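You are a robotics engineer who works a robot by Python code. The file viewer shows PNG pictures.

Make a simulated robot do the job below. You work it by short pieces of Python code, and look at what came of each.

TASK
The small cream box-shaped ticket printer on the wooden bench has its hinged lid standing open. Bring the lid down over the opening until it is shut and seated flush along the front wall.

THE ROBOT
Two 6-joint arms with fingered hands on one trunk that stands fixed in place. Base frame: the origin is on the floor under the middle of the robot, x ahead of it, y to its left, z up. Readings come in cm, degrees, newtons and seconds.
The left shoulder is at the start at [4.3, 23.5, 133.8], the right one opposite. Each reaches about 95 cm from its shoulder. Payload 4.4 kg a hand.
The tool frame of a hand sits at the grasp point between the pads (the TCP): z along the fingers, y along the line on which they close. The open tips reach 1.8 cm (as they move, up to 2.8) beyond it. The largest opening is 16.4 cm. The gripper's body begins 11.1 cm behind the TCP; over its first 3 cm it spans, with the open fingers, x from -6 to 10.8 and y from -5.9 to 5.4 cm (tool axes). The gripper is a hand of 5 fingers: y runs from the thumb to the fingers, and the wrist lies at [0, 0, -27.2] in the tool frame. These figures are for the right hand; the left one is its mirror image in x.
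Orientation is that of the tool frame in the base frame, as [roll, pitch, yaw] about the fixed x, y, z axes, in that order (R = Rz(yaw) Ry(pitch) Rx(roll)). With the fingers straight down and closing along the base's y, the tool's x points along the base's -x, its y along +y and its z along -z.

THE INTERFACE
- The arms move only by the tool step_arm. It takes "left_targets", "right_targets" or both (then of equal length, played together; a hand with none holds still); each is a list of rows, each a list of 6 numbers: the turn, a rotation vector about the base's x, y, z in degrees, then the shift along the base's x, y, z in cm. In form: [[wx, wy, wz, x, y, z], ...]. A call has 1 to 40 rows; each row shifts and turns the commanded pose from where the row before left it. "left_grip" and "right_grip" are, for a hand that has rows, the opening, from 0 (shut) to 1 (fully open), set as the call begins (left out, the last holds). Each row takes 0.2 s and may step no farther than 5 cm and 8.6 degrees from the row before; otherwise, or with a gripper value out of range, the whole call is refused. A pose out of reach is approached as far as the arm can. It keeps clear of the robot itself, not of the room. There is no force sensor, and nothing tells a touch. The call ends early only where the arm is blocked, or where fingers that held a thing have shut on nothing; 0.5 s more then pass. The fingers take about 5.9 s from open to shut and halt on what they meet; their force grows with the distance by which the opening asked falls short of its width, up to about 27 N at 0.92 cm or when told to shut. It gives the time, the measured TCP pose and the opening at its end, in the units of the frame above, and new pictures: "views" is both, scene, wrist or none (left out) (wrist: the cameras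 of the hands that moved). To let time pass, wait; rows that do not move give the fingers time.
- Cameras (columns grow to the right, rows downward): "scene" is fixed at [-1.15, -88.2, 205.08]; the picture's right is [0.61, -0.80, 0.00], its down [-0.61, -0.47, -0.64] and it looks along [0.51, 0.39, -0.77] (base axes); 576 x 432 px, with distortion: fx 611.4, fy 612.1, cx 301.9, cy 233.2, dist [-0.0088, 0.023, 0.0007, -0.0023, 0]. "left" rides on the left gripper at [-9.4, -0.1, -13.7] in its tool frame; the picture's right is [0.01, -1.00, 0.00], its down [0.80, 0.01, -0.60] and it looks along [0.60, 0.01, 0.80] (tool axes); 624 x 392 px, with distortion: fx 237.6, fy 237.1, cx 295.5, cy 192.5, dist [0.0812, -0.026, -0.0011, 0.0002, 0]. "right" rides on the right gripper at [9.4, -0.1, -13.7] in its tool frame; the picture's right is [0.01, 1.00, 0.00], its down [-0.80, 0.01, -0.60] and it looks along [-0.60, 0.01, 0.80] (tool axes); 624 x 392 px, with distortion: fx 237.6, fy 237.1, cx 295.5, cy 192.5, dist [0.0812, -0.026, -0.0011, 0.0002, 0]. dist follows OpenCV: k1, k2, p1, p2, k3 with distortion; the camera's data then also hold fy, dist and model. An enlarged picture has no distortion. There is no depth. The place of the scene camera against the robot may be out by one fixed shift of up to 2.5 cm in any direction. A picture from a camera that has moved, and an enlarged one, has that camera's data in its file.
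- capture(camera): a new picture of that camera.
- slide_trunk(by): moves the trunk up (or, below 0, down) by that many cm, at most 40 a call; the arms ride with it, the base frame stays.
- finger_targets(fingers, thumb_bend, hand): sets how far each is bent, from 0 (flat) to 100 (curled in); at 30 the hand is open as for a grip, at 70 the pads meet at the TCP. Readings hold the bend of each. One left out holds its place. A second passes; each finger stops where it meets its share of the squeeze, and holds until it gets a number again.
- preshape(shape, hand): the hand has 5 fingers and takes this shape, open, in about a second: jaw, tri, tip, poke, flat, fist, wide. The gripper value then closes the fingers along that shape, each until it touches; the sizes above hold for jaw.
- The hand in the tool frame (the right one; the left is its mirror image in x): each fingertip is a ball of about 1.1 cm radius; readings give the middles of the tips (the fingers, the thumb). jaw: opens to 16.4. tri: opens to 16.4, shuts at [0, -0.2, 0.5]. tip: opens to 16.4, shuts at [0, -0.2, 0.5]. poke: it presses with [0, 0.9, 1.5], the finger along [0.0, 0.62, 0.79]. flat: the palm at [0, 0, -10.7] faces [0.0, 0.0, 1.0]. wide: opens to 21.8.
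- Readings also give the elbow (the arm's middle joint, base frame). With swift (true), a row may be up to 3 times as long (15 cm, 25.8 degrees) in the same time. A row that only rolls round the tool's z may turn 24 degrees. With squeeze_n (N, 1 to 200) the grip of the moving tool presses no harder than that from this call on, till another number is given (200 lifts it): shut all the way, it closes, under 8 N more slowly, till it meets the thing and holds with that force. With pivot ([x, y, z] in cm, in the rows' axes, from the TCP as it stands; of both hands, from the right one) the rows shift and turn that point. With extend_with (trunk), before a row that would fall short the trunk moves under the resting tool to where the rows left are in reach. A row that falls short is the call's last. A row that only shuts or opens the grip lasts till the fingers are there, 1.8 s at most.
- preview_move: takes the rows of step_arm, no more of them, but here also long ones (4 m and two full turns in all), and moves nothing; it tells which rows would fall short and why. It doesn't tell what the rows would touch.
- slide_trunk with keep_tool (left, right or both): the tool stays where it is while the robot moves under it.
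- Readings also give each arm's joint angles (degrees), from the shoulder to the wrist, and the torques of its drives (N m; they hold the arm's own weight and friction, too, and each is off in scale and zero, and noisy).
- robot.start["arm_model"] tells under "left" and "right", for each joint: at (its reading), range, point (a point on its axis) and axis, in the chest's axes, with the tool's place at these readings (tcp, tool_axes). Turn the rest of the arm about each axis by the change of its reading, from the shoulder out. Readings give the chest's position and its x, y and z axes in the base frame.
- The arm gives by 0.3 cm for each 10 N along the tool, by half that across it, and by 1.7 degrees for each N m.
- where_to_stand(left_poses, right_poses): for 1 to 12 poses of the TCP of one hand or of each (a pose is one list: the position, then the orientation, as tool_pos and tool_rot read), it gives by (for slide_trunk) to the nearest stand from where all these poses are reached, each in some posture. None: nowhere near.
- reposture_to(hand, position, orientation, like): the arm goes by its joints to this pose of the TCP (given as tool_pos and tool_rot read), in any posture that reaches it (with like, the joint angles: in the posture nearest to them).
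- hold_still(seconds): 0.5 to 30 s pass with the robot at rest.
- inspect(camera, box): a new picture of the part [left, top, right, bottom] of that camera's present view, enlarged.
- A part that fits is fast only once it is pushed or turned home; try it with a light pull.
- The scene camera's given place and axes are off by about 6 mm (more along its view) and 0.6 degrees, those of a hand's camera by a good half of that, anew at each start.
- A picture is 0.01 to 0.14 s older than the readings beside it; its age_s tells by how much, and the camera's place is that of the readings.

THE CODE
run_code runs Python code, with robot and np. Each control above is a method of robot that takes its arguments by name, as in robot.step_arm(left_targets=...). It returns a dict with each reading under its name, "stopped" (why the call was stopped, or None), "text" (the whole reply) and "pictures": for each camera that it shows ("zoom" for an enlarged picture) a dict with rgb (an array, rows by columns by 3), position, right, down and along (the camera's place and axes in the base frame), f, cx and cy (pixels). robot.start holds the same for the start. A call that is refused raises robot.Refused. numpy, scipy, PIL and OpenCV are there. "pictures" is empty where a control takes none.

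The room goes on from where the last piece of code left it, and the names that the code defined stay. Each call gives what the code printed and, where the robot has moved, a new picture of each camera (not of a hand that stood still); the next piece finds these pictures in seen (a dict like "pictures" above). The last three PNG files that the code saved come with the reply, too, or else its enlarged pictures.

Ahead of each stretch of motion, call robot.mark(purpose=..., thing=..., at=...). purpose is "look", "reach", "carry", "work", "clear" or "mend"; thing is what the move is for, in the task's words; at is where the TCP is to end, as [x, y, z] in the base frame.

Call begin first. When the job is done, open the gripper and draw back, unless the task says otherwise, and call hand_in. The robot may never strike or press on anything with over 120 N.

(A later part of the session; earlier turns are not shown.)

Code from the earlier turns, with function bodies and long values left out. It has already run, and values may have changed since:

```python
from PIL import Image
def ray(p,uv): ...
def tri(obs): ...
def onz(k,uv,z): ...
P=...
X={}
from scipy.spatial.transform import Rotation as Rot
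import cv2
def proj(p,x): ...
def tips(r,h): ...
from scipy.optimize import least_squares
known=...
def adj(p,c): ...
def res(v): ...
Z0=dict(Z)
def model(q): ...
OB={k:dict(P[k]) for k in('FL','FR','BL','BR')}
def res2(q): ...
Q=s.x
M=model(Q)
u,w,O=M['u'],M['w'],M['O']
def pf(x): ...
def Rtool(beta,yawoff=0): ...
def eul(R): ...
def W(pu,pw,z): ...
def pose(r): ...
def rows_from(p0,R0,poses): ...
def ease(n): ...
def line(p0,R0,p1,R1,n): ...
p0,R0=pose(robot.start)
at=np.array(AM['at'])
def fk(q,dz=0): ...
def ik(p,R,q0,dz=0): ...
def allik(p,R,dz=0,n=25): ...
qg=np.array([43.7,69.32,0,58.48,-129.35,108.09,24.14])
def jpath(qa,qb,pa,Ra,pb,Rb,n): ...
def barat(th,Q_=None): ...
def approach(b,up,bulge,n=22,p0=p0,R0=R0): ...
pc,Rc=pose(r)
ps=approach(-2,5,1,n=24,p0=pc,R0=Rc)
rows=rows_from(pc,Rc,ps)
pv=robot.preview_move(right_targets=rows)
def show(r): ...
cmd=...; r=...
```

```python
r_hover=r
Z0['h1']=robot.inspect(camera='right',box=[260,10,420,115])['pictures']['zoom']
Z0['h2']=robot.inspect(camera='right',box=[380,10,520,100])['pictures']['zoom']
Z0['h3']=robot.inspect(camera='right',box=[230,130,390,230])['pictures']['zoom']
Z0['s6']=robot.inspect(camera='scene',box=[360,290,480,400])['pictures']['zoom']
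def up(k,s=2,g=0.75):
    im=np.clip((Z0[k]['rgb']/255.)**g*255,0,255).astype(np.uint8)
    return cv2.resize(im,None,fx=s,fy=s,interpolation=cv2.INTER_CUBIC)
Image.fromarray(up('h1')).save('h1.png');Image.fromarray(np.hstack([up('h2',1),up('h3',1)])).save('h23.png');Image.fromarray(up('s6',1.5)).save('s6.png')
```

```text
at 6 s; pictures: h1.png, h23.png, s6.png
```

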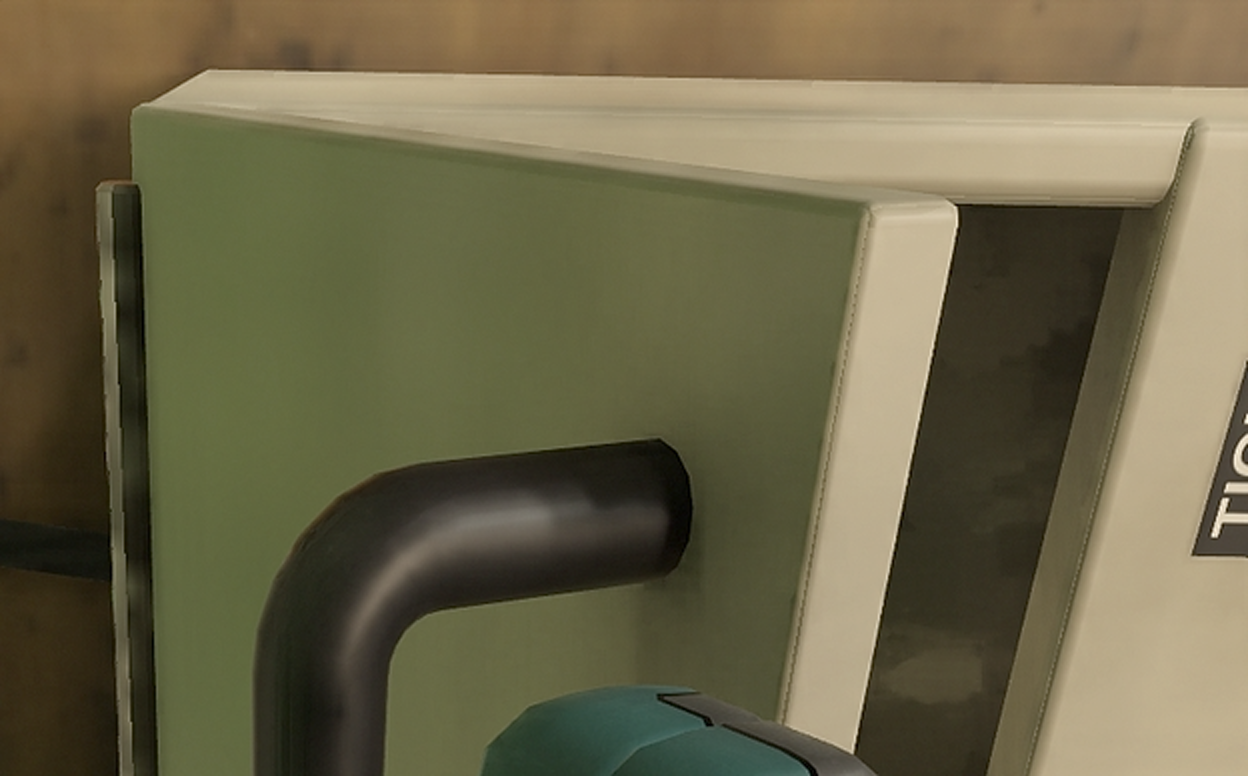

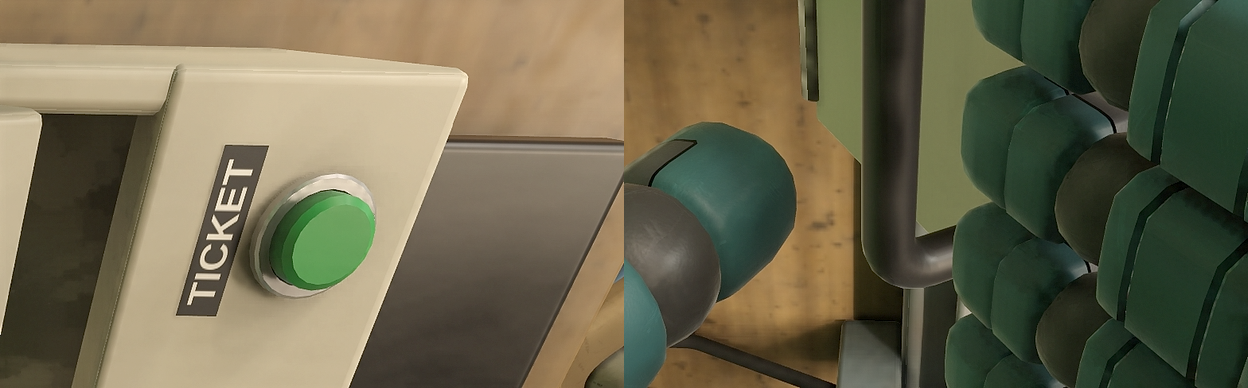

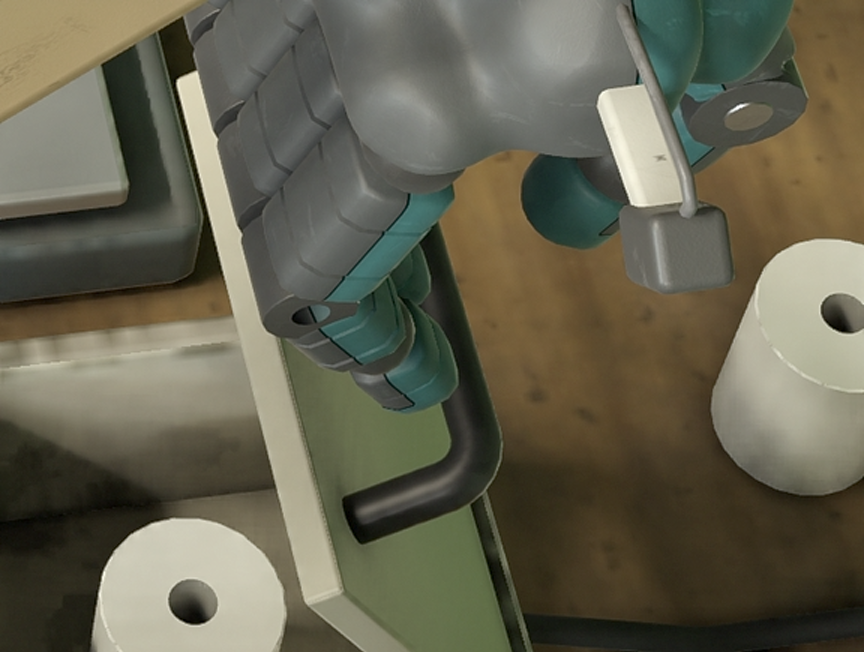

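```python
OB2={k:dict(v) for k,v in OB.items()}
OB2['lidRin']['h1']=(480,100);OB2['lidRout']['h1']=(436,101);OB2['hingeRout']['h1']=(66,52.5)
OB2['handleRbase']['h1']=(331,254);OB2['handleRcorner']['h1']=(161,276);OB2['handleLcorner']['h3']=(267,272)
OB2['BR']['h1']=(598,60);OB2['FR']['h2']=(469,71)
OB2['big']=dict(P['big'],h2=(333,246));OB2['small']=dict(P['small']);OB2['roll']=dict(P['roll'])
def adjc(p,c):
    B=np.column_stack([p['right'],p['down'],p['along']]);return adj(p,np.concatenate([B@c[:3],B@c[3:]]))
def cam(k,v):
    c={'s':v[:6],'r':v[6:12],'h':v[6:12],'l':v[12:18]}[k[0]];return adjc(Z0[k],c)
def res3(v,verbose=False):
    r=list(v[:3]/1.5)+list(v[3:6]/0.5)+list(v[6:9]/0.3)+list(v[9:12]/0.35)+list(v[12:15]/0.3)+list(v[15:18]/0.35)
    m=model(v[18:32]);m.update(big=v[32:35],small=v[35:38],roll=v[38:41])
    cs={k:cam(k,v) for k in Z0}
    for k,t,uv in known:
        q=cs[k];r+=list((proj(q,t)-uv)/q['f']*np.linalg.norm(t-q['position'])/0.3)
    for n,o in OB2.items():
        for k,uv in o.items():
            q=cs[k];e=(proj(q,m[n])-uv)/q['f']*((m[n]-q['position'])@q['along'])
            if verbose:print(n,k,e)
            r+=list(e/0.1)
    return np.array(r)
s=least_squares(res3,np.concatenate([np.zeros(18),Q,X['big'],X['small'],X['roll']]));V=s.x
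sd=np.sqrt(np.diag(np.linalg.inv(s.jac.T@s.jac)))
print(s.cost,V[:18]);print(V[18:32],sd[18:32]);res3(V,True)
Q2=V[18:32];M2=model(Q2)
for k in('O','H','bar','lidRout','lidRin','handleRcorner','handleLcorner'):print(k,pf(M2[k]))
print('big',pf(V[32:35]),'small',pf(V[35:38]),'roll',pf(V[38:41]),'shut bar',pf(barat(0,Q2)))
q=cam('h1',V);print('bar dia',66/q['f']*((M2['handleRcorner']+2*u-q['position'])@q['along']))
```

```text
21.512913564260664 [-0.76  0.01  2.22 -0.   -0.6  -0.1   0.06  0.18 -0.45  0.39  0.02  0.12
 -0.22 -0.12  0.15 -0.03 -0.33 -0.21]
[ 37.66 -55.8   98.24  45.19  16.7    7.64  22.73   0.95  15.73   1.04
  60.28  13.27   4.04   5.42] [0.17 0.16 0.24 0.19 0.08 0.06 0.14 0.17 0.18 0.06 0.27 0.18 0.06 0.04]
FL s1 [0.04 0.01]
FL r3 [-0.05  0.09]
FL l1 [ 0.   -0.02]
FR r3 [ 0.08 -0.08]
FR l1 [0.03 0.04]
FR h2 [ 0.06 -0.07]
BL s1 [-0.04 -0.02]
BL r3 [0.09 0.04]
BL l1 [-0.03 -0.05]
BR r3 [-0.05 -0.01]
BR l1 [ 0.02 -0.07]
BR h1 [-0.01 -0.02]
lidRin s5 [ 0.04 -0.05]
lidRin r2 [0.08 0.04]
lidRin h1 [0.03 0.04]
lidRout s5 [ 0.01 -0.07]
lidRout r2 [-0.04  0.13]
lidRout h1 [0.02 0.05]
lidLin s4 [0.04 0.17]
lidLout s4 [-0.05  0.02]
hingeRin s5 [ 0.05 -0.  ]
hingeRin r2 [-0.11 -0.1 ]
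hingeRout s5 [0.01 0.03]
hingeRout h1 [0.02 0.07]
hingeLin r2 [ 0.03 -0.02]
handleRbase s5 [-0.02  0.  ]
handleRbase h1 [-0.04  0.04]
handleLbase s4 [-0.04  0.13]
handleRcorner s5 [ 0.01 -0.1 ]
handleRcorner r2 [-0.08 -0.18]
handleRcorner h1 [0.02 0.01]
handleLcorner s4 [-0.01 -0.06]
handleLcorner h3 [-0.05  0.02]
big s1 [-0.04 -0.07]
big r3 [0.06 0.1 ]
big l1 [-0.03  0.08]
big h2 [-0.06 -0.17]
small s1 [ 0.02 -0.  ]
small r3 [0.   0.01]
small l1 [-0.01  0.01]
roll s1 [-0.01  0.02]
roll r3 [0.   0.02]
O [ 0.09 -0.22 98.24]
H [ 0.1  22.51 99.18]
bar [  0.1   20.34 113.22]
lidRout [ -8.25  15.62 113.36]
lidRin [ -8.25  14.72 112.84]
handleRcorner [ -5.33  20.34 113.22]
handleLcorner [  5.52  20.34 113.22]
big [-4.38  2.58 99.62] small [ 5.1   3.52 98.99] roll [ 0.07 14.91 95.35] shut bar [  0.09   9.24 104.26]
bar dia 1.3709924788659498
at 6 s; pictures: none, as the robot has not moved
```

```python
Z={k:cam(k,V) for k in Z0}
x,e=tri(dict(s5=(440,317),h1=(61,94)));print(pf(x),e);Hp=x
print('rear top corner',pf(onz('s5',(431,360),98.1)))
x,e=tri(dict(r3=(186,141),h1=(594,63)));print('wall top at front',pf(x),e)
def rotl(x,d):
    return Hp+Rot.from_rotvec(-np.radians(d)*u).apply(x-Hp)
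for k in('bar','lidRout','lidRin','hingeRin','hingeRout'):print(k,pf(rotl(M2[k],Q2[10])))
Z0['s7']=robot.inspect(camera='scene',box=[410,390,466,432])['pictures']['zoom']
Z0['h4']=robot.inspect(camera='right',box=[255,15,315,55])['pictures']['zoom']
Image.fromarray(np.hstack([up('s7',1,.55)[:388],up('h4',1,.6)[:388]])).save('a.png')
```

```text
[-7.28 23.6  99.84] [0.02, 0.02]
rear top corner [-7.85 23.45 98.1 ]
wall top at front [-8.2   7.46 98.15] [0.04, 0.04]
bar [  0.1   10.36 103.65]
lidRout [-8.25  7.91 99.61]
lidRin [-8.25  7.91 98.57]
hingeRin [-8.25 23.63 98.57]
hingeRout [-8.25 23.63 99.61]
at 6 s; pictures: a.png
```

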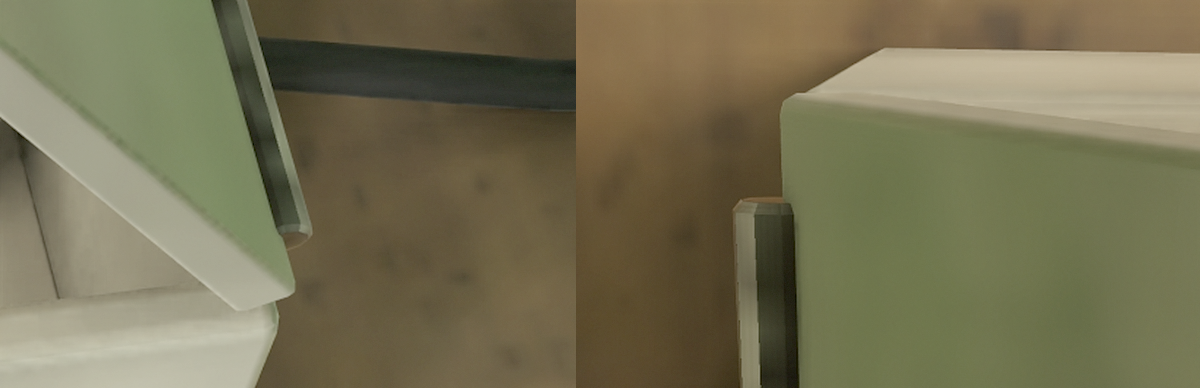

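```python
Hp=W(0.1,23.45,99.68);bar0=M2['bar'].copy()
pg=W(0.1,20.25,114.2);Rg=Rtool(0)
ps=line(*cmd,pg,Rg,6)
rows=rows_from(*cmd,ps)
pv=robot.preview_move(right_targets=rows);print(pv['text'])
print([pf(np.array(t)) for t in pv['right fingertips at the last pose, as now bent (base frame)']])
if pv['text'].startswith('every row'):
    robot.mark(purpose='reach',thing='handle of the printer lid',at=[float(a) for a in pg])
    r=robot.step_arm(right_targets=rows);show(r);cmd=ps[-1]
    Z0['g1']=robot.inspect(camera='right',box=[200,40,420,260])['pictures']['zoom']
    Z0['s8']=robot.inspect(camera='scene',box=[360,290,480,400])['pictures']['zoom']
```

```text
every row is in reach
right fingertips at the last pose, as now bent (base frame): [[46.9, -71.4, 113.7], [48.9, -69.4, 113.7], [50.9, -67.4, 113.8], [53.0, -65.4, 113.8], [53.9, -72.4, 114.0]]
[array([ -4.46,  17.33, 113.7 ]), array([ -1.63,  17.33, 113.7 ]), array([  1.2 ,  17.34, 113.8 ]), array([  4.1 ,  17.42, 113.8 ]), array([ -0.23,  22.99, 114.  ])]
stopped None t 8.5
right_tool_pos [51.76, -70.23, 114.28]
right_tool_rot [-179.9, 0.3, -135.0]
right_grip_width 2.94
right_shape tri
right_bend [63.0, 63.0]
right_fingertips [[4.27, 2.65, 0.63], [1.33, 2.63, 0.63], [-1.43, 2.66, 0.6], [-4.36, 2.59, 0.59], [-0.01, -3.0, 0.38]]
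right_joint angles [57.6, 65.8, 0.0, 40.3, -139.4, 114.6, 14.2]
right_joint torques [22.14, 14.91, -0.08, 8.19, -0.23, 0.11, -0.18]
right_elbow [25.46, -52.35, 130.5]
chest position [1.06, -0.67, 131.43]
tcp pf [ -0.2   19.95 114.28] tips pf [[ -4.46  17.29 113.62]
 [ -1.52  17.31 113.64]
 [  1.24  17.29 113.68]
 [  4.17  17.37 113.71]
 [ -0.2   22.95 113.91]]
at 9 s; pictures: scene, right, 068_zoom.png, 069_zoom.png
```

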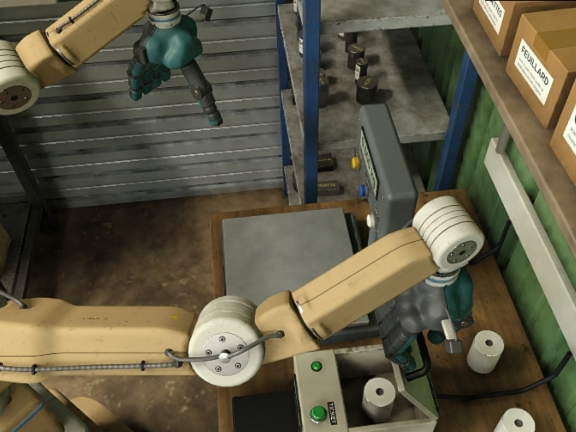

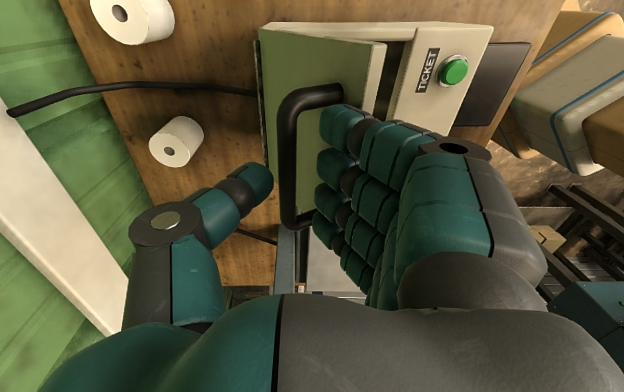

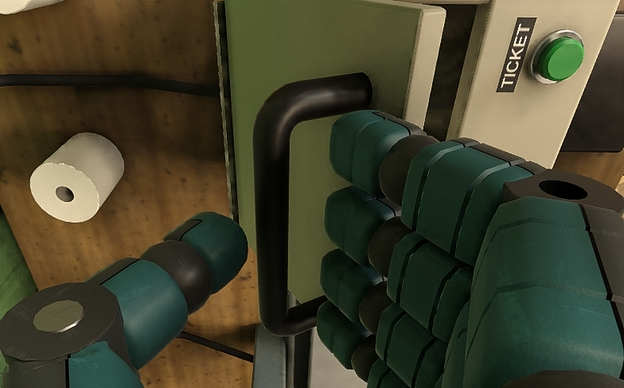

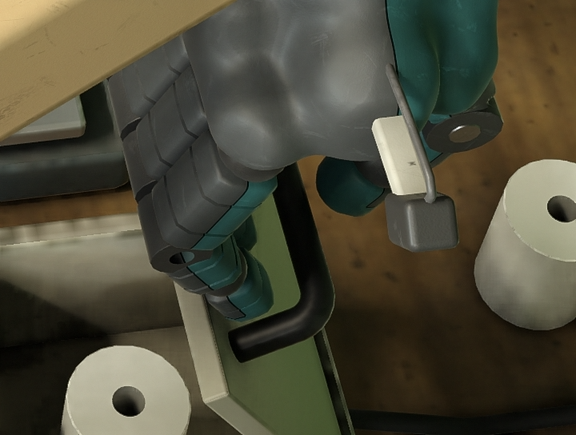

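```python
r=robot.step_arm(right_targets=[[0,0,0,0,0,0]],right_grip=0.0,squeeze_n=12);show(r)
Z0['g2']=robot.inspect(camera='right',box=[200,40,420,260])['pictures']['zoom']
Z0['s9']=robot.inspect(camera='scene',box=[360,290,480,400])['pictures']['zoom']
```

```text
stopped None t 10.4
right_tool_pos [51.68, -70.1, 114.48]
right_tool_rot [179.9, 0.3, -135.2]
right_grip_width 0.49
right_shape tri
right_bend [70.0, 67.0]
right_fingertips [[4.4, 1.04, 0.55], [1.44, 1.16, 0.61], [-1.42, 1.09, 0.57], [-4.31, 1.09, 0.58], [-0.03, -1.81, 0.3]]
right_joint angles [58.0, 65.8, 0.0, 39.7, -139.7, 114.7, 14.1]
right_joint torques [19.27, 15.44, -0.5, 7.58, -0.49, 0.03, -0.21]
right_elbow [25.13, -52.12, 130.76]
chest position [1.28, -0.42, 131.35]
tcp pf [ -0.16  19.8  114.48] tips pf [[ -4.55  18.73 113.91]
 [ -1.59  18.63 113.86]
 [  1.27  18.72 113.92]
 [  4.16  18.74 113.92]
 [ -0.14  21.61 114.18]]
at 10 s; pictures: scene, right, 072_zoom.png, 073_zoom.png
```

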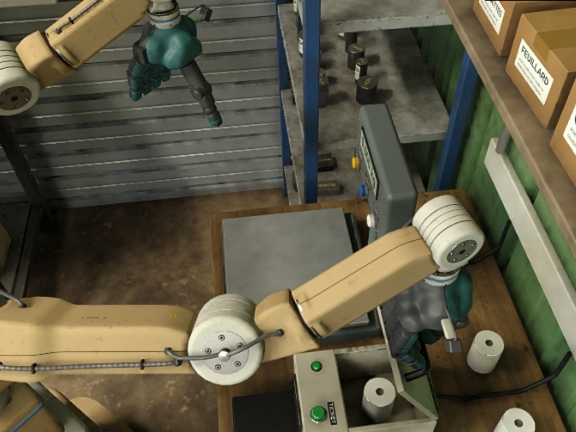

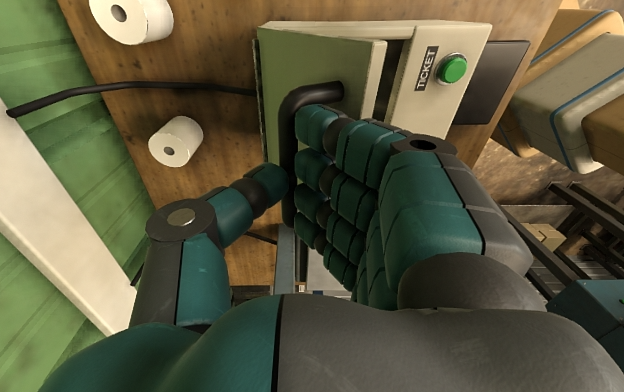

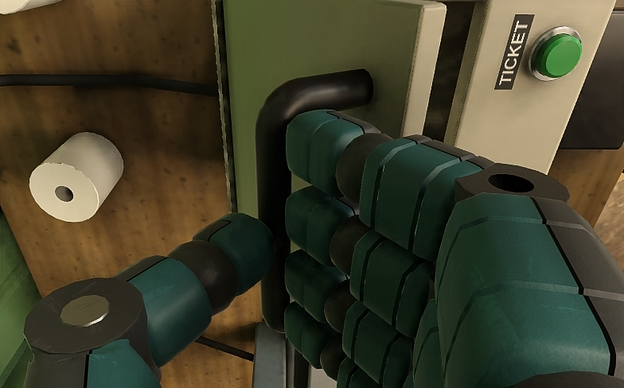

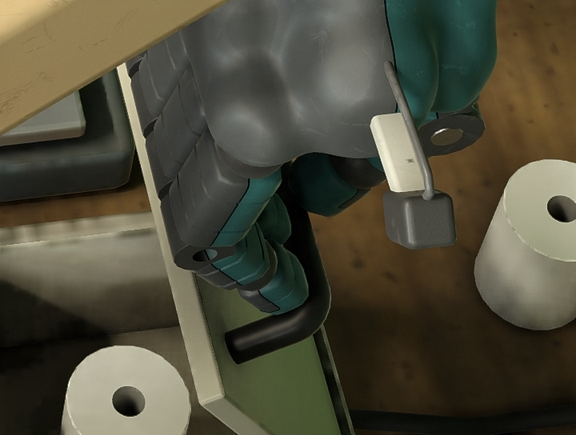

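```python
r_grip=r
pcm,Rcm=W(-0.2,19.95,114.28),Rtool(0)
def arcpose(d,beta,boff):
    R=Rtool(beta);b=rotl(bar0,d)-0.3*u
    return b-R@np.array([0,boff[0],boff[1]]),R
d0=0.8
b0=Rcm.T@(rotl(bar0,d0)-pcm);print(b0)
def arc(d1,bend,n):
    out=[]
    for t in ease(n):
        d=d0+(d1-d0)*t;k=min(1,t*4)
        out.append(arcpose(d,bend*(d-d0)/(60.3-d0),b0[1:]*(1-k)+np.array([-0.3,1.05])*k))
    return out
for bend in(-25,-30,-35,-40,-45):
    ps=arc(62,bend,16)
    pv=robot.preview_move(right_targets=rows_from(pcm,Rcm,ps));print(bend,pv['text'].split('\n')[0])
    q=np.array(r['right_joint angles'])
    for p,R in ps:q,e=ik(p,R,q)
    print('   ',q,e,pf(fk(q)[2]),pf(ps[-1][0]))
```

```text
[-0.3 -0.2  1.1]
-25 every row is in reach
    [ -13.95  102.15    0.    108.53 -107.54   61.68   69.44] 3.6821221425116235e-14 [-25.83 -21.86 138.27] [ -0.2    9.31 104.11]
-30 every row is in reach
    [ -22.31  110.53    0.    112.26 -113.26   51.82   81.24] 0.2909762812787575 [-24.12 -21.96 142.67] [ -0.2    9.24 104.04]
-35 right hand would fall short: row 12, 13, 14 (row 12: the arm can't take that pose from this posture; short by 1.0 cm and 2.0 degrees; the last pose is in reach with the trunk moved by 5.0 cm; with extend_with the robot looks for a place from which the rows are in reach)
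    [ -24.44  110.51    0.    116.02 -124.16   51.93   90.88] 0.5570708764003846 [-24.18 -21.98 142.56] [ -0.2    9.17 103.97]
-40 right hand would fall short: row 11, 12, 13, 14 (row 11: the arm can't take that pose from this posture; short by 1.1 cm and 3.0 degrees; the last pose is in reach with the trunk moved by 5.0 cm; with extend_with the robot looks for a place from which the rows are in reach)
    [ -27.12  110.48    0.    119.52 -135.36   52.95  100.41] 0.5370268605837404 [-24.26 -22.   142.42] [ -0.2    9.12 103.89]
-45 right hand would fall short: row 10, 11, 12, 13, 14 (row 10: the arm can't take that pose from this posture; short by 1.1 cm and 3.0 degrees; another posture of the arm reaches the last pose; with extend_with the robot looks for a place from which the rows are in reach)
    [ -30.23  110.46    0.    122.54 -146.24   54.76  109.21] 0.23469384121427841 [-24.36 -22.03 142.27] [ -0.2    9.07 103.8 ]
at 10 s; pictures: scene
```

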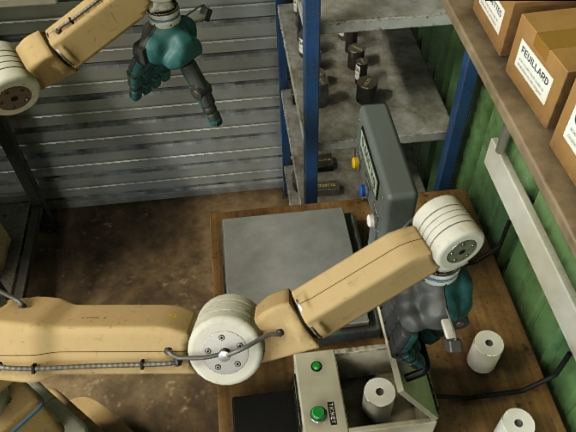

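```python
def betaof(d):return -20*np.tanh((d-d0)/25.)
def arc(d1,n):
    out=[]
    for t in ease(n):
        d=d0+(d1-d0)*t;k=min(1,t*4)
        out.append(arcpose(d,betaof(d),b0[1:]*(1-k)+np.array([-0.3,1.05])*k))
    return out
ps=arc(55,18);rows=rows_from(pcm,Rcm,ps)
pv=robot.preview_move(right_targets=rows);print(pv['text']);print(pf(ps[-1][0]))
if pv['text'].startswith('every row'):
    robot.mark(purpose='work',thing='hinged lid of the ticket printer',at=[float(a) for a in ps[-1][0]])
    r=robot.step_arm(right_targets=rows);show(r);cmd=ps[-1]
    Z0['h5']=robot.inspect(camera='right',box=[120,10,480,260])['pictures']['zoom']
    Z0['s10']=robot.inspect(camera='scene',box=[285,312,445,432])['pictures']['zoom']
    Z0['l2']=robot.inspect(camera='left',box=[524,160,624,250])['pictures']['zoom']
```

```text
every row is in reach
right fingertips at the last pose, as now bent (base frame): [[41.0, -65.6, 104.9], [43.1, -63.6, 104.9], [45.0, -61.6, 104.9], [47.1, -59.5, 105.0], [45.9, -64.5, 106.2]]
[ -0.2    9.94 105.79]
stopped None t 14.4
right_tool_pos [44.55, -62.88, 105.79]
right_tool_rot [-160.9, 0.3, -134.6]
right_grip_width 0.37
right_shape tri
right_bend [71.0, 68.0]
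right_fingertips [[4.26, 0.91, 0.6], [1.43, 0.93, 0.61], [-1.35, 0.97, 0.6], [-4.28, 0.86, 0.6], [-0.01, -1.53, 0.15]]
right_joint angles [-2.6, 94.3, 0.0, 101.9, -102.8, 75.4, 58.4]
right_joint torques [11.78, 19.67, -0.6, -1.27, -1.17, -0.67, -0.17]
right_elbow [4.82, -59.35, 133.98]
chest position [0.94, -0.57, 131.33]
tcp pf [ -0.07   9.65 105.79] tips pf [[ -4.33   9.01 104.9 ]
 [ -1.5    8.98 104.9 ]
 [  1.28   8.93 104.91]
 [  4.21   9.02 104.96]
 [ -0.06  11.15 106.15]]
at 14 s; pictures: scene, right, 083_zoom.png, 084_zoom.png, 085_zoom.png
```

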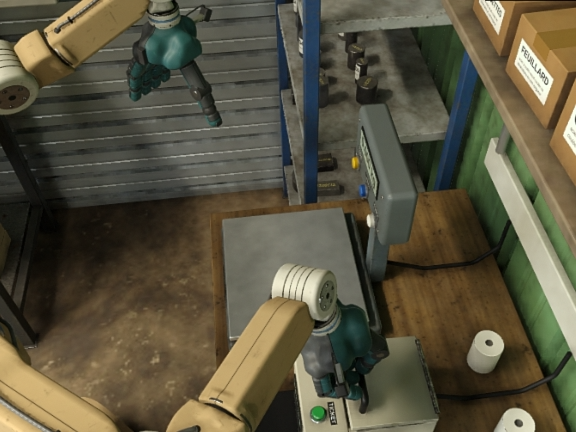

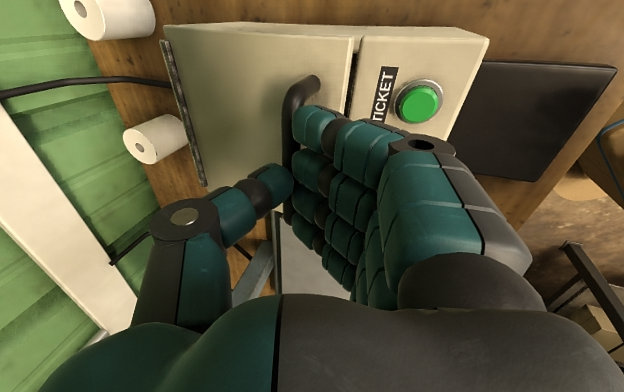

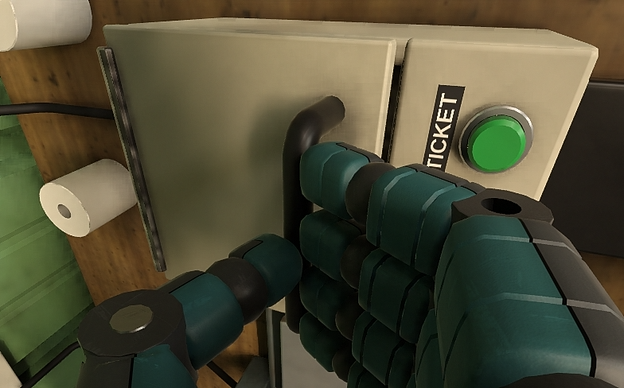

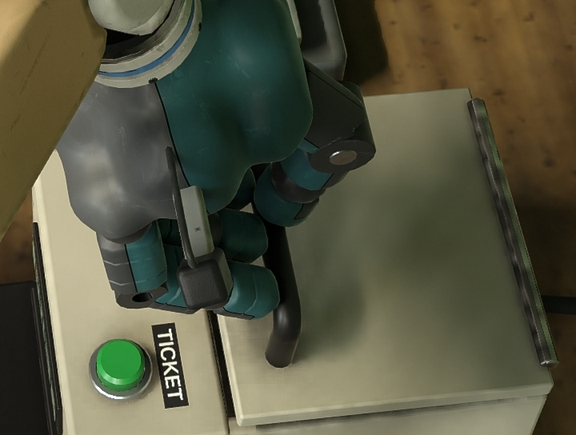

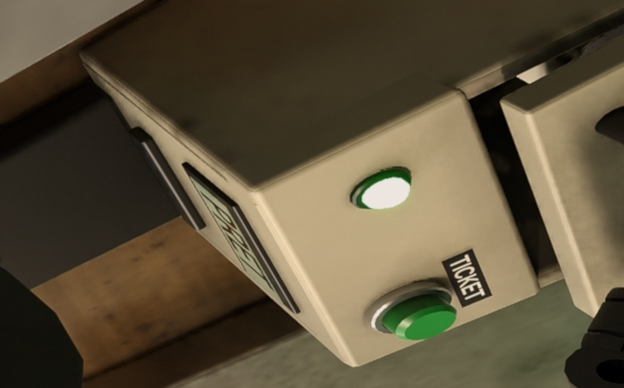

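```python
Z={k:cam('h' +k[1:],V) if False else adjc(Z0[k],{'s':V[:6],'l':V[12:18]}.get(k[0],V[6:12])) for k in Z0}
for n,o in dict(lidRout=dict(h5=(396,40),s10=(236,419),l2=(595,318)),base=dict(h5=(332,109),s10=(280,355)),big=dict(s10=(121,362),l2=(424,319),h5=(502,146)),BR=dict(h5=(408,38),l2=(538,293))).items():
    x,e=tri(o);print(n,pf(x),e)
for d in(54,55,56,57,58,60.3):
    print(d,pf(rotl(M2['lidRout'],d)),pf(rotl(bar0,d)),proj(Z['l2'],rotl(M2['lidLin'],d)),proj(Z['l2'],rotl(M2['lidLout'],d)),proj(Z['l2'],M2['BL']))
```

```text
lidRout [ -8.24   7.67 100.26] [0.12, 0.09, 0.12]
base [ -5.46  10.2  100.58] [0.1, 0.1]
big [-4.3   2.47 99.49] [0.13, 0.11, 0.23]
BR [-8.3   7.3  98.21] [0.03, 0.03]
54 [ -8.25   7.78 101.38] [  0.1   10.67 105.13] [521.51 117.4 ] [550.86 131.2 ] [464.64  91.2 ]
55 [ -8.25   7.76 101.11] [  0.1   10.57 104.9 ] [514.54 113.52] [543.06 127.45] [464.64  91.2 ]
56 [ -8.25   7.73 100.83] [  0.1   10.48 104.68] [507.78 109.6 ] [535.48 123.66] [464.64  91.2 ]
57 [ -8.25   7.72 100.56] [  0.1   10.4  104.45] [501.23 105.65] [528.13 119.84] [464.64  91.2 ]
58 [ -8.25   7.7  100.29] [  0.1   10.32 104.22] [494.9  101.67] [520.99 115.99] [464.64  91.2 ]
60.3 [-8.25  7.69 99.65] [  0.1   10.14 103.69] [481.12  92.42] [505.4  107.01] [464.64  91.2 ]
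at 14 s; pictures: none, as the robot has not moved
```

```python
pc,Rc=pose(r);pt=pc-0.15*w+np.array([0,0,-1.25])
rows=rows_from(pc,Rc,line(pc,Rc,pt,Rc,5))
robot.mark(purpose='work',thing='hinged lid of the ticket printer',at=[float(a) for a in pt])
r=robot.step_arm(right_targets=rows);show(r);print('aim',pf(pt))
Z0['h6']=robot.inspect(camera='right',box=[120,10,480,260])['pictures']['zoom']
Z0['s11']=robot.inspect(camera='scene',box=[285,312,445,432])['pictures']['zoom']
Z0['l3']=robot.inspect(camera='left',box=[524,160,624,250])['pictures']['zoom']
```

```text
stopped None t 15.7
right_tool_pos [44.32, -62.81, 104.82]
right_tool_rot [-160.8, 0.1, -134.5]
right_grip_width 0.32
right_shape tri
right_bend [71.0, 69.0]
right_fingertips [[4.35, 0.92, 0.52], [1.33, 0.9, 0.5], [-1.41, 0.89, 0.54], [-4.26, 0.84, 0.54], [-0.01, -1.53, 0.15]]
right_joint angles [-2.4, 92.4, 0.0, 102.2, -104.8, 76.0, 58.6]
right_joint torques [10.35, 16.03, -0.32, -0.73, -0.96, -0.44, -0.2]
right_elbow [4.65, -59.64, 132.77]
chest position [0.9, -0.42, 131.28]
tcp pf [ -0.18   9.44 104.82] tips pf [[ -4.54   8.77 104.02]
 [ -1.52   8.76 104.05]
 [  1.22   8.77 104.02]
 [  4.08   8.8  104.04]
 [ -0.16  10.93 105.18]]
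aim [ -0.07   9.5  104.54]
at 16 s; pictures: scene, right, 088_zoom.png, 089_zoom.png, 090_zoom.png
```

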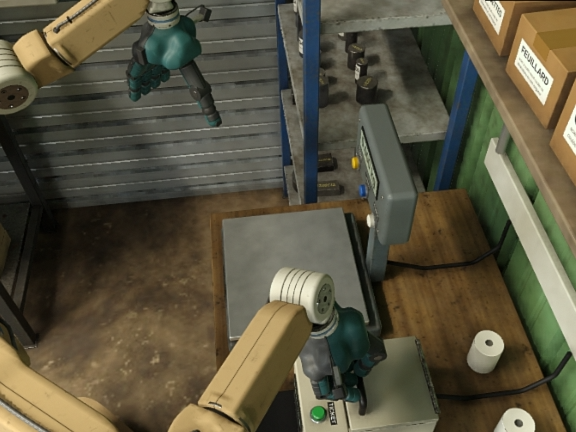

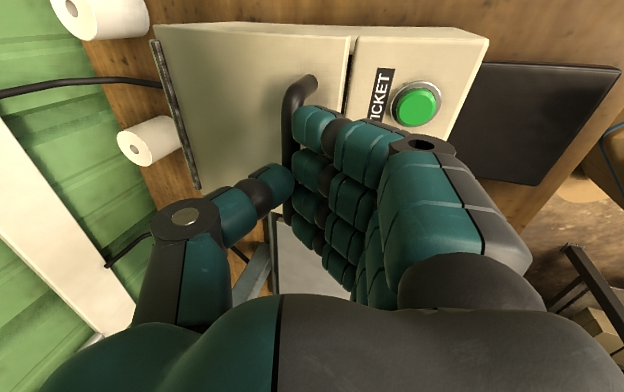

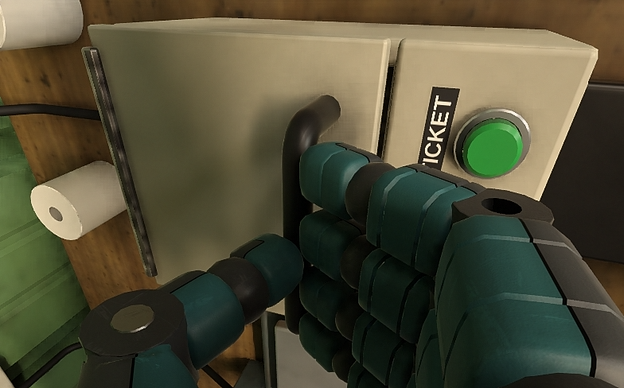

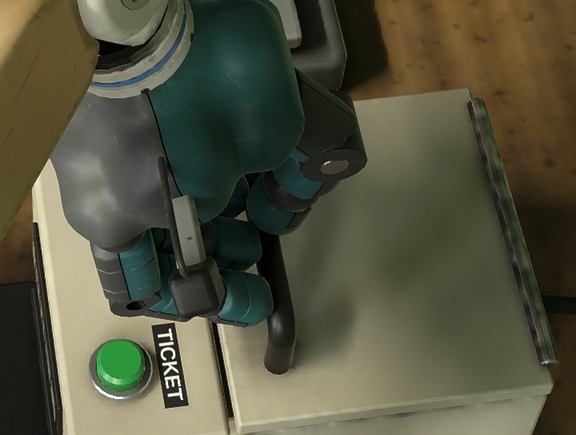

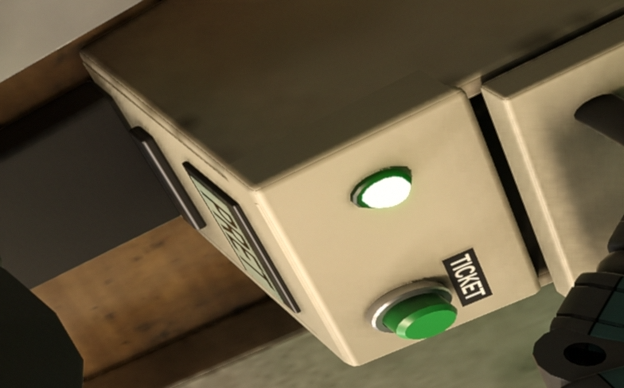

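```python
r_press=r
Z0['l4']=robot.inspect(camera='left',box=[584,155,624,195])['pictures']['zoom']
Z0['s12']=robot.inspect(camera='scene',box=[344,360,444,432])['pictures']['zoom']
Z0['h7']=robot.inspect(camera='right',box=[140,5,380,80])['pictures']['zoom']
for k in('l4','s12','h7'):Image.fromarray(up(k,2,0.7)).save(k+'.png')
```

```text
at 16 s; pictures: l4.png, s12.png, h7.png
```

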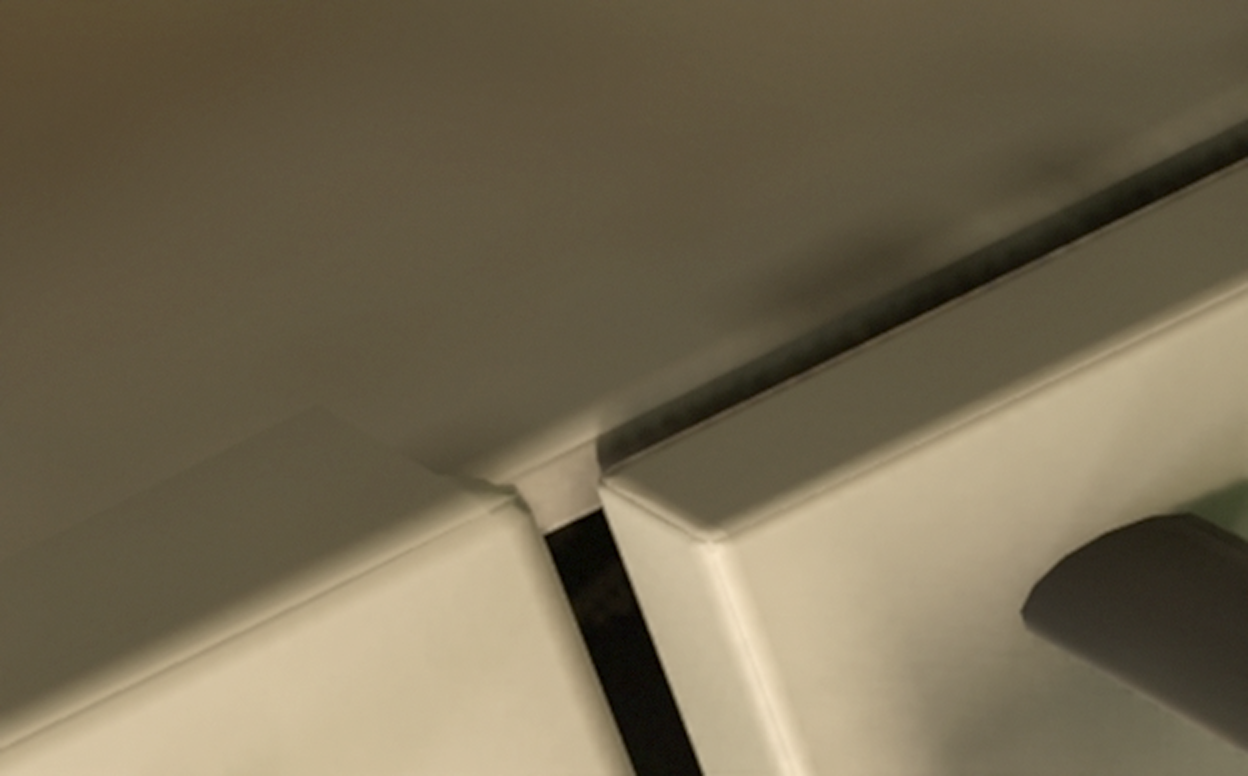

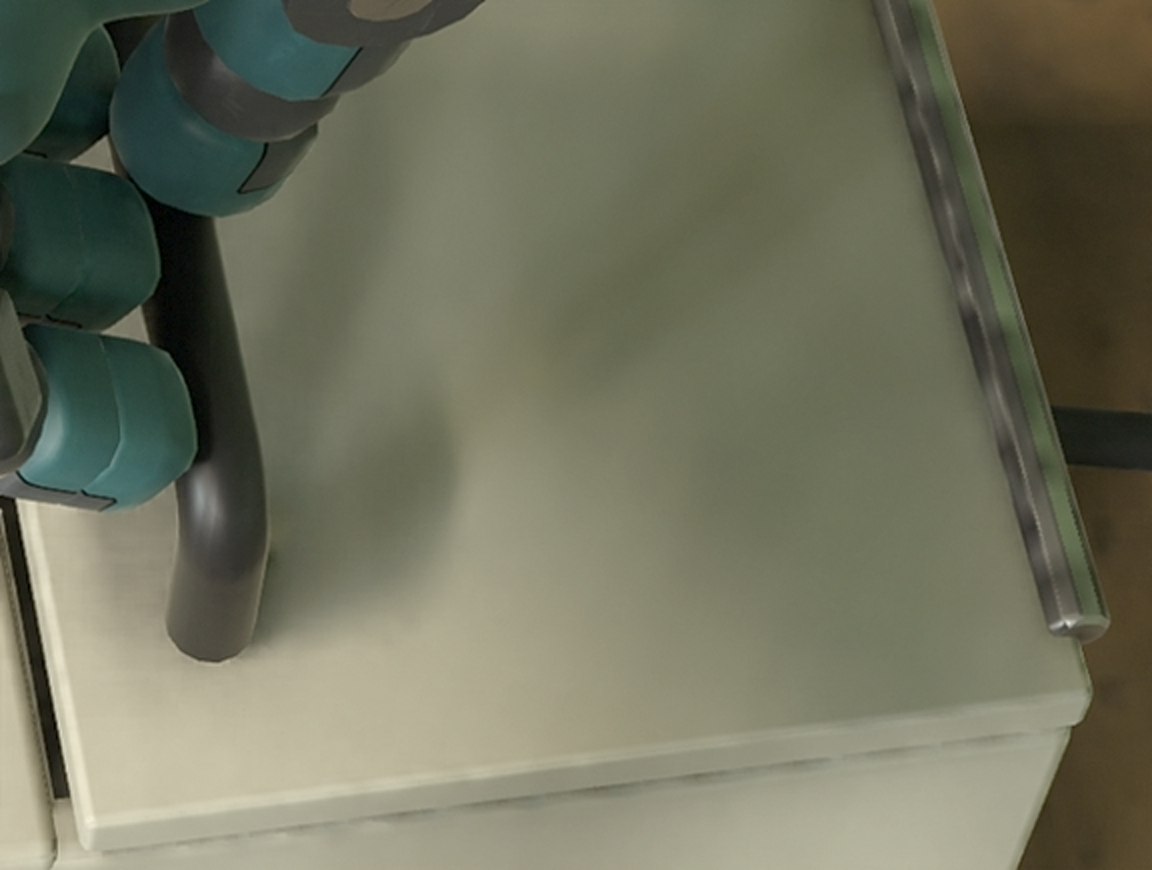

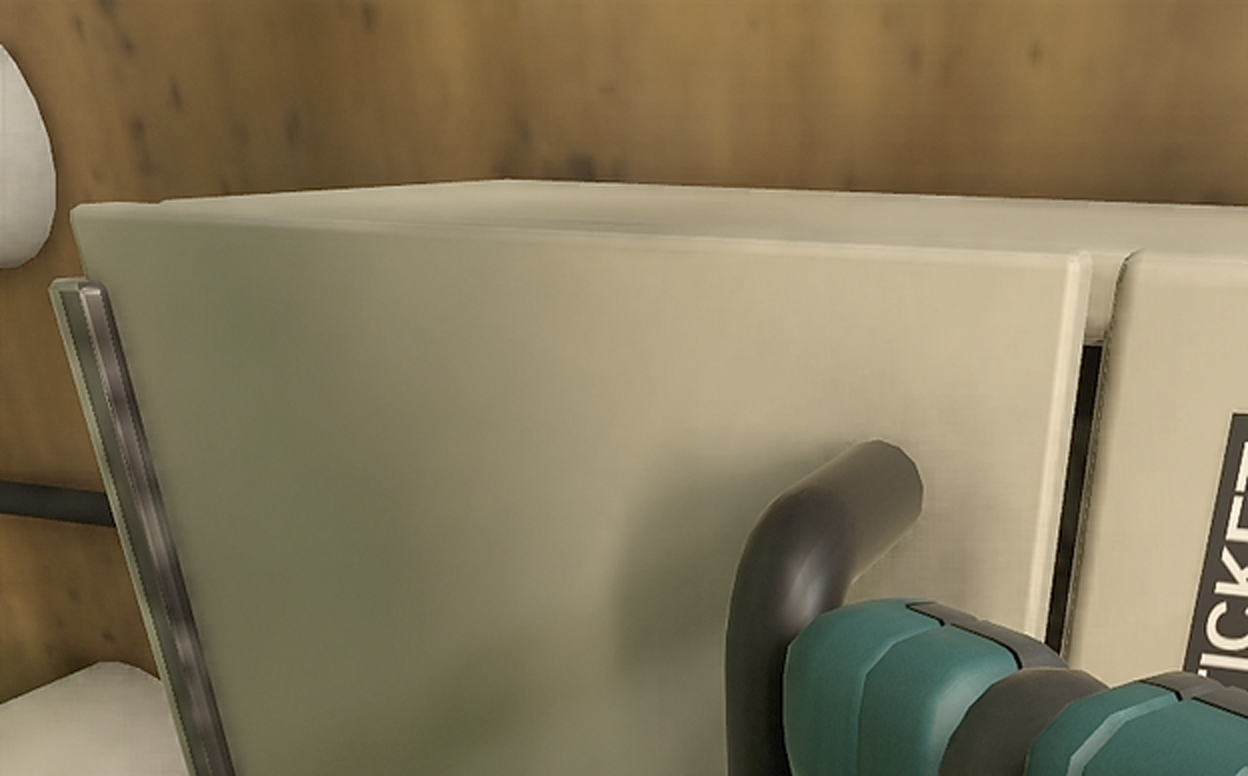

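```python
pe=W(-0.1,5.0,121.0);Re=Rtool(-8)
p1=pt+np.array([0,0,0.3])
ps=[(pt+np.array([0,0,0.1*i]),Rc) for i in(1,2,3)]+line(p1,Rc,pe,Re,12)
rows=rows_from(pt,Rc,ps)
pv=robot.preview_move(right_targets=rows);print(pv['text'])
if pv['text'].startswith('every row'):
    robot.mark(purpose='clear',thing='hinged lid of the ticket printer',at=[float(a) for a in pe])
    r=robot.step_arm(right_targets=rows,right_grip=0.55);show(r)
    Z0['l5']=robot.inspect(camera='left',box=[584,155,624,195])['pictures']['zoom']
    Z0['s13']=robot.inspect(camera='scene',box=[285,312,445,432])['pictures']['zoom']
    Z0['h8']=robot.inspect(camera='right',box=[170,10,450,190])['pictures']['zoom']
```

```text
every row is in reach
right fingertips at the last pose, as now bent (base frame): [[37.7, -62.4, 120.4], [39.8, -60.3, 120.4], [41.7, -58.4, 120.4], [43.8, -56.3, 120.5], [42.4, -61.0, 121.1]]
stopped None t 21.1
right_tool_pos [41.68, -59.63, 121.02]
right_tool_rot [-171.8, -0.1, -135.0]
right_grip_width 8.9
right_shape tri
right_bend [48.0, 48.0]
right_fingertips [[4.31, 5.58, 0.54], [1.43, 5.67, 0.56], [-1.41, 5.58, 0.59], [-4.32, 5.61, 0.56], [0.02, -5.99, 0.26]]
right_joint angles [1.8, 116.6, 0.0, 93.9, -69.9, 83.9, 49.4]
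right_joint torques [12.58, 17.36, -0.34, -4.25, -0.37, 0.17, -0.13]
right_elbow [5.15, -55.65, 147.51]
chest position [1.04, -0.48, 131.46]
tcp pf [  0.21   5.33 121.02] tips pf [[ -4.09  -0.13 119.7 ]
 [ -1.2   -0.21 119.66]
 [  1.63  -0.11 119.64]
 [  4.54  -0.13 119.66]
 [  0.17  11.29 121.62]]
at 21 s; pictures: scene, right, 097_zoom.png, 098_zoom.png, 099_zoom.png
```

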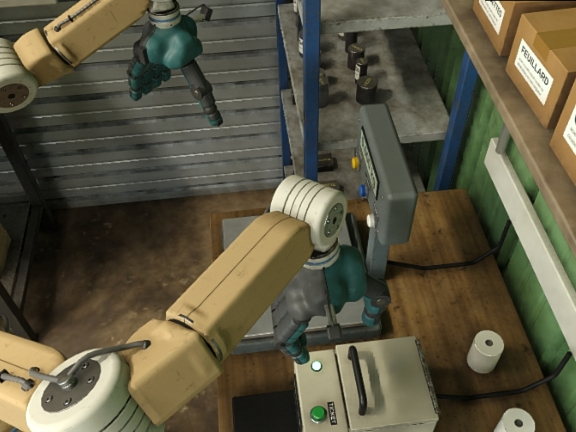

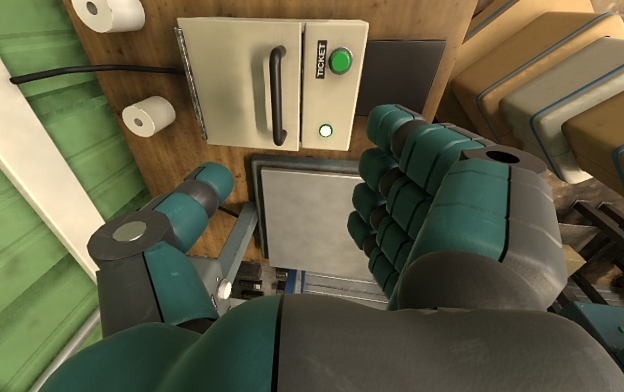

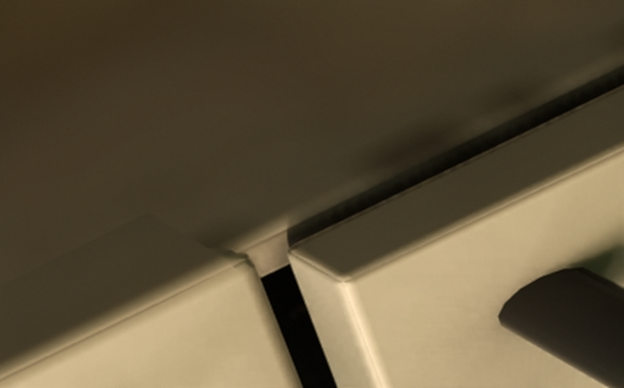

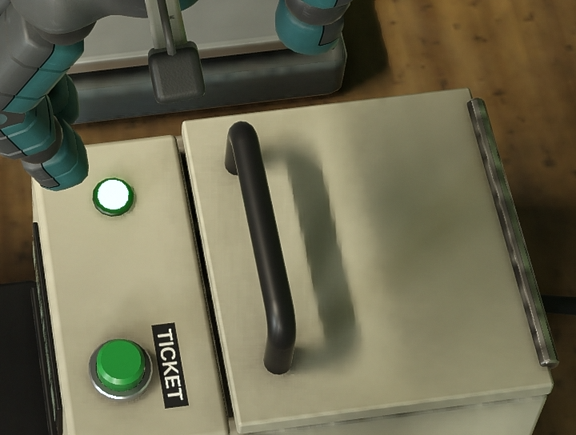

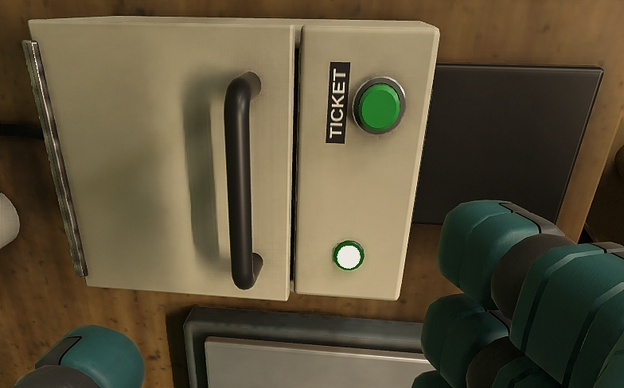

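Request:
hand_in()

```text
Handed in.
```

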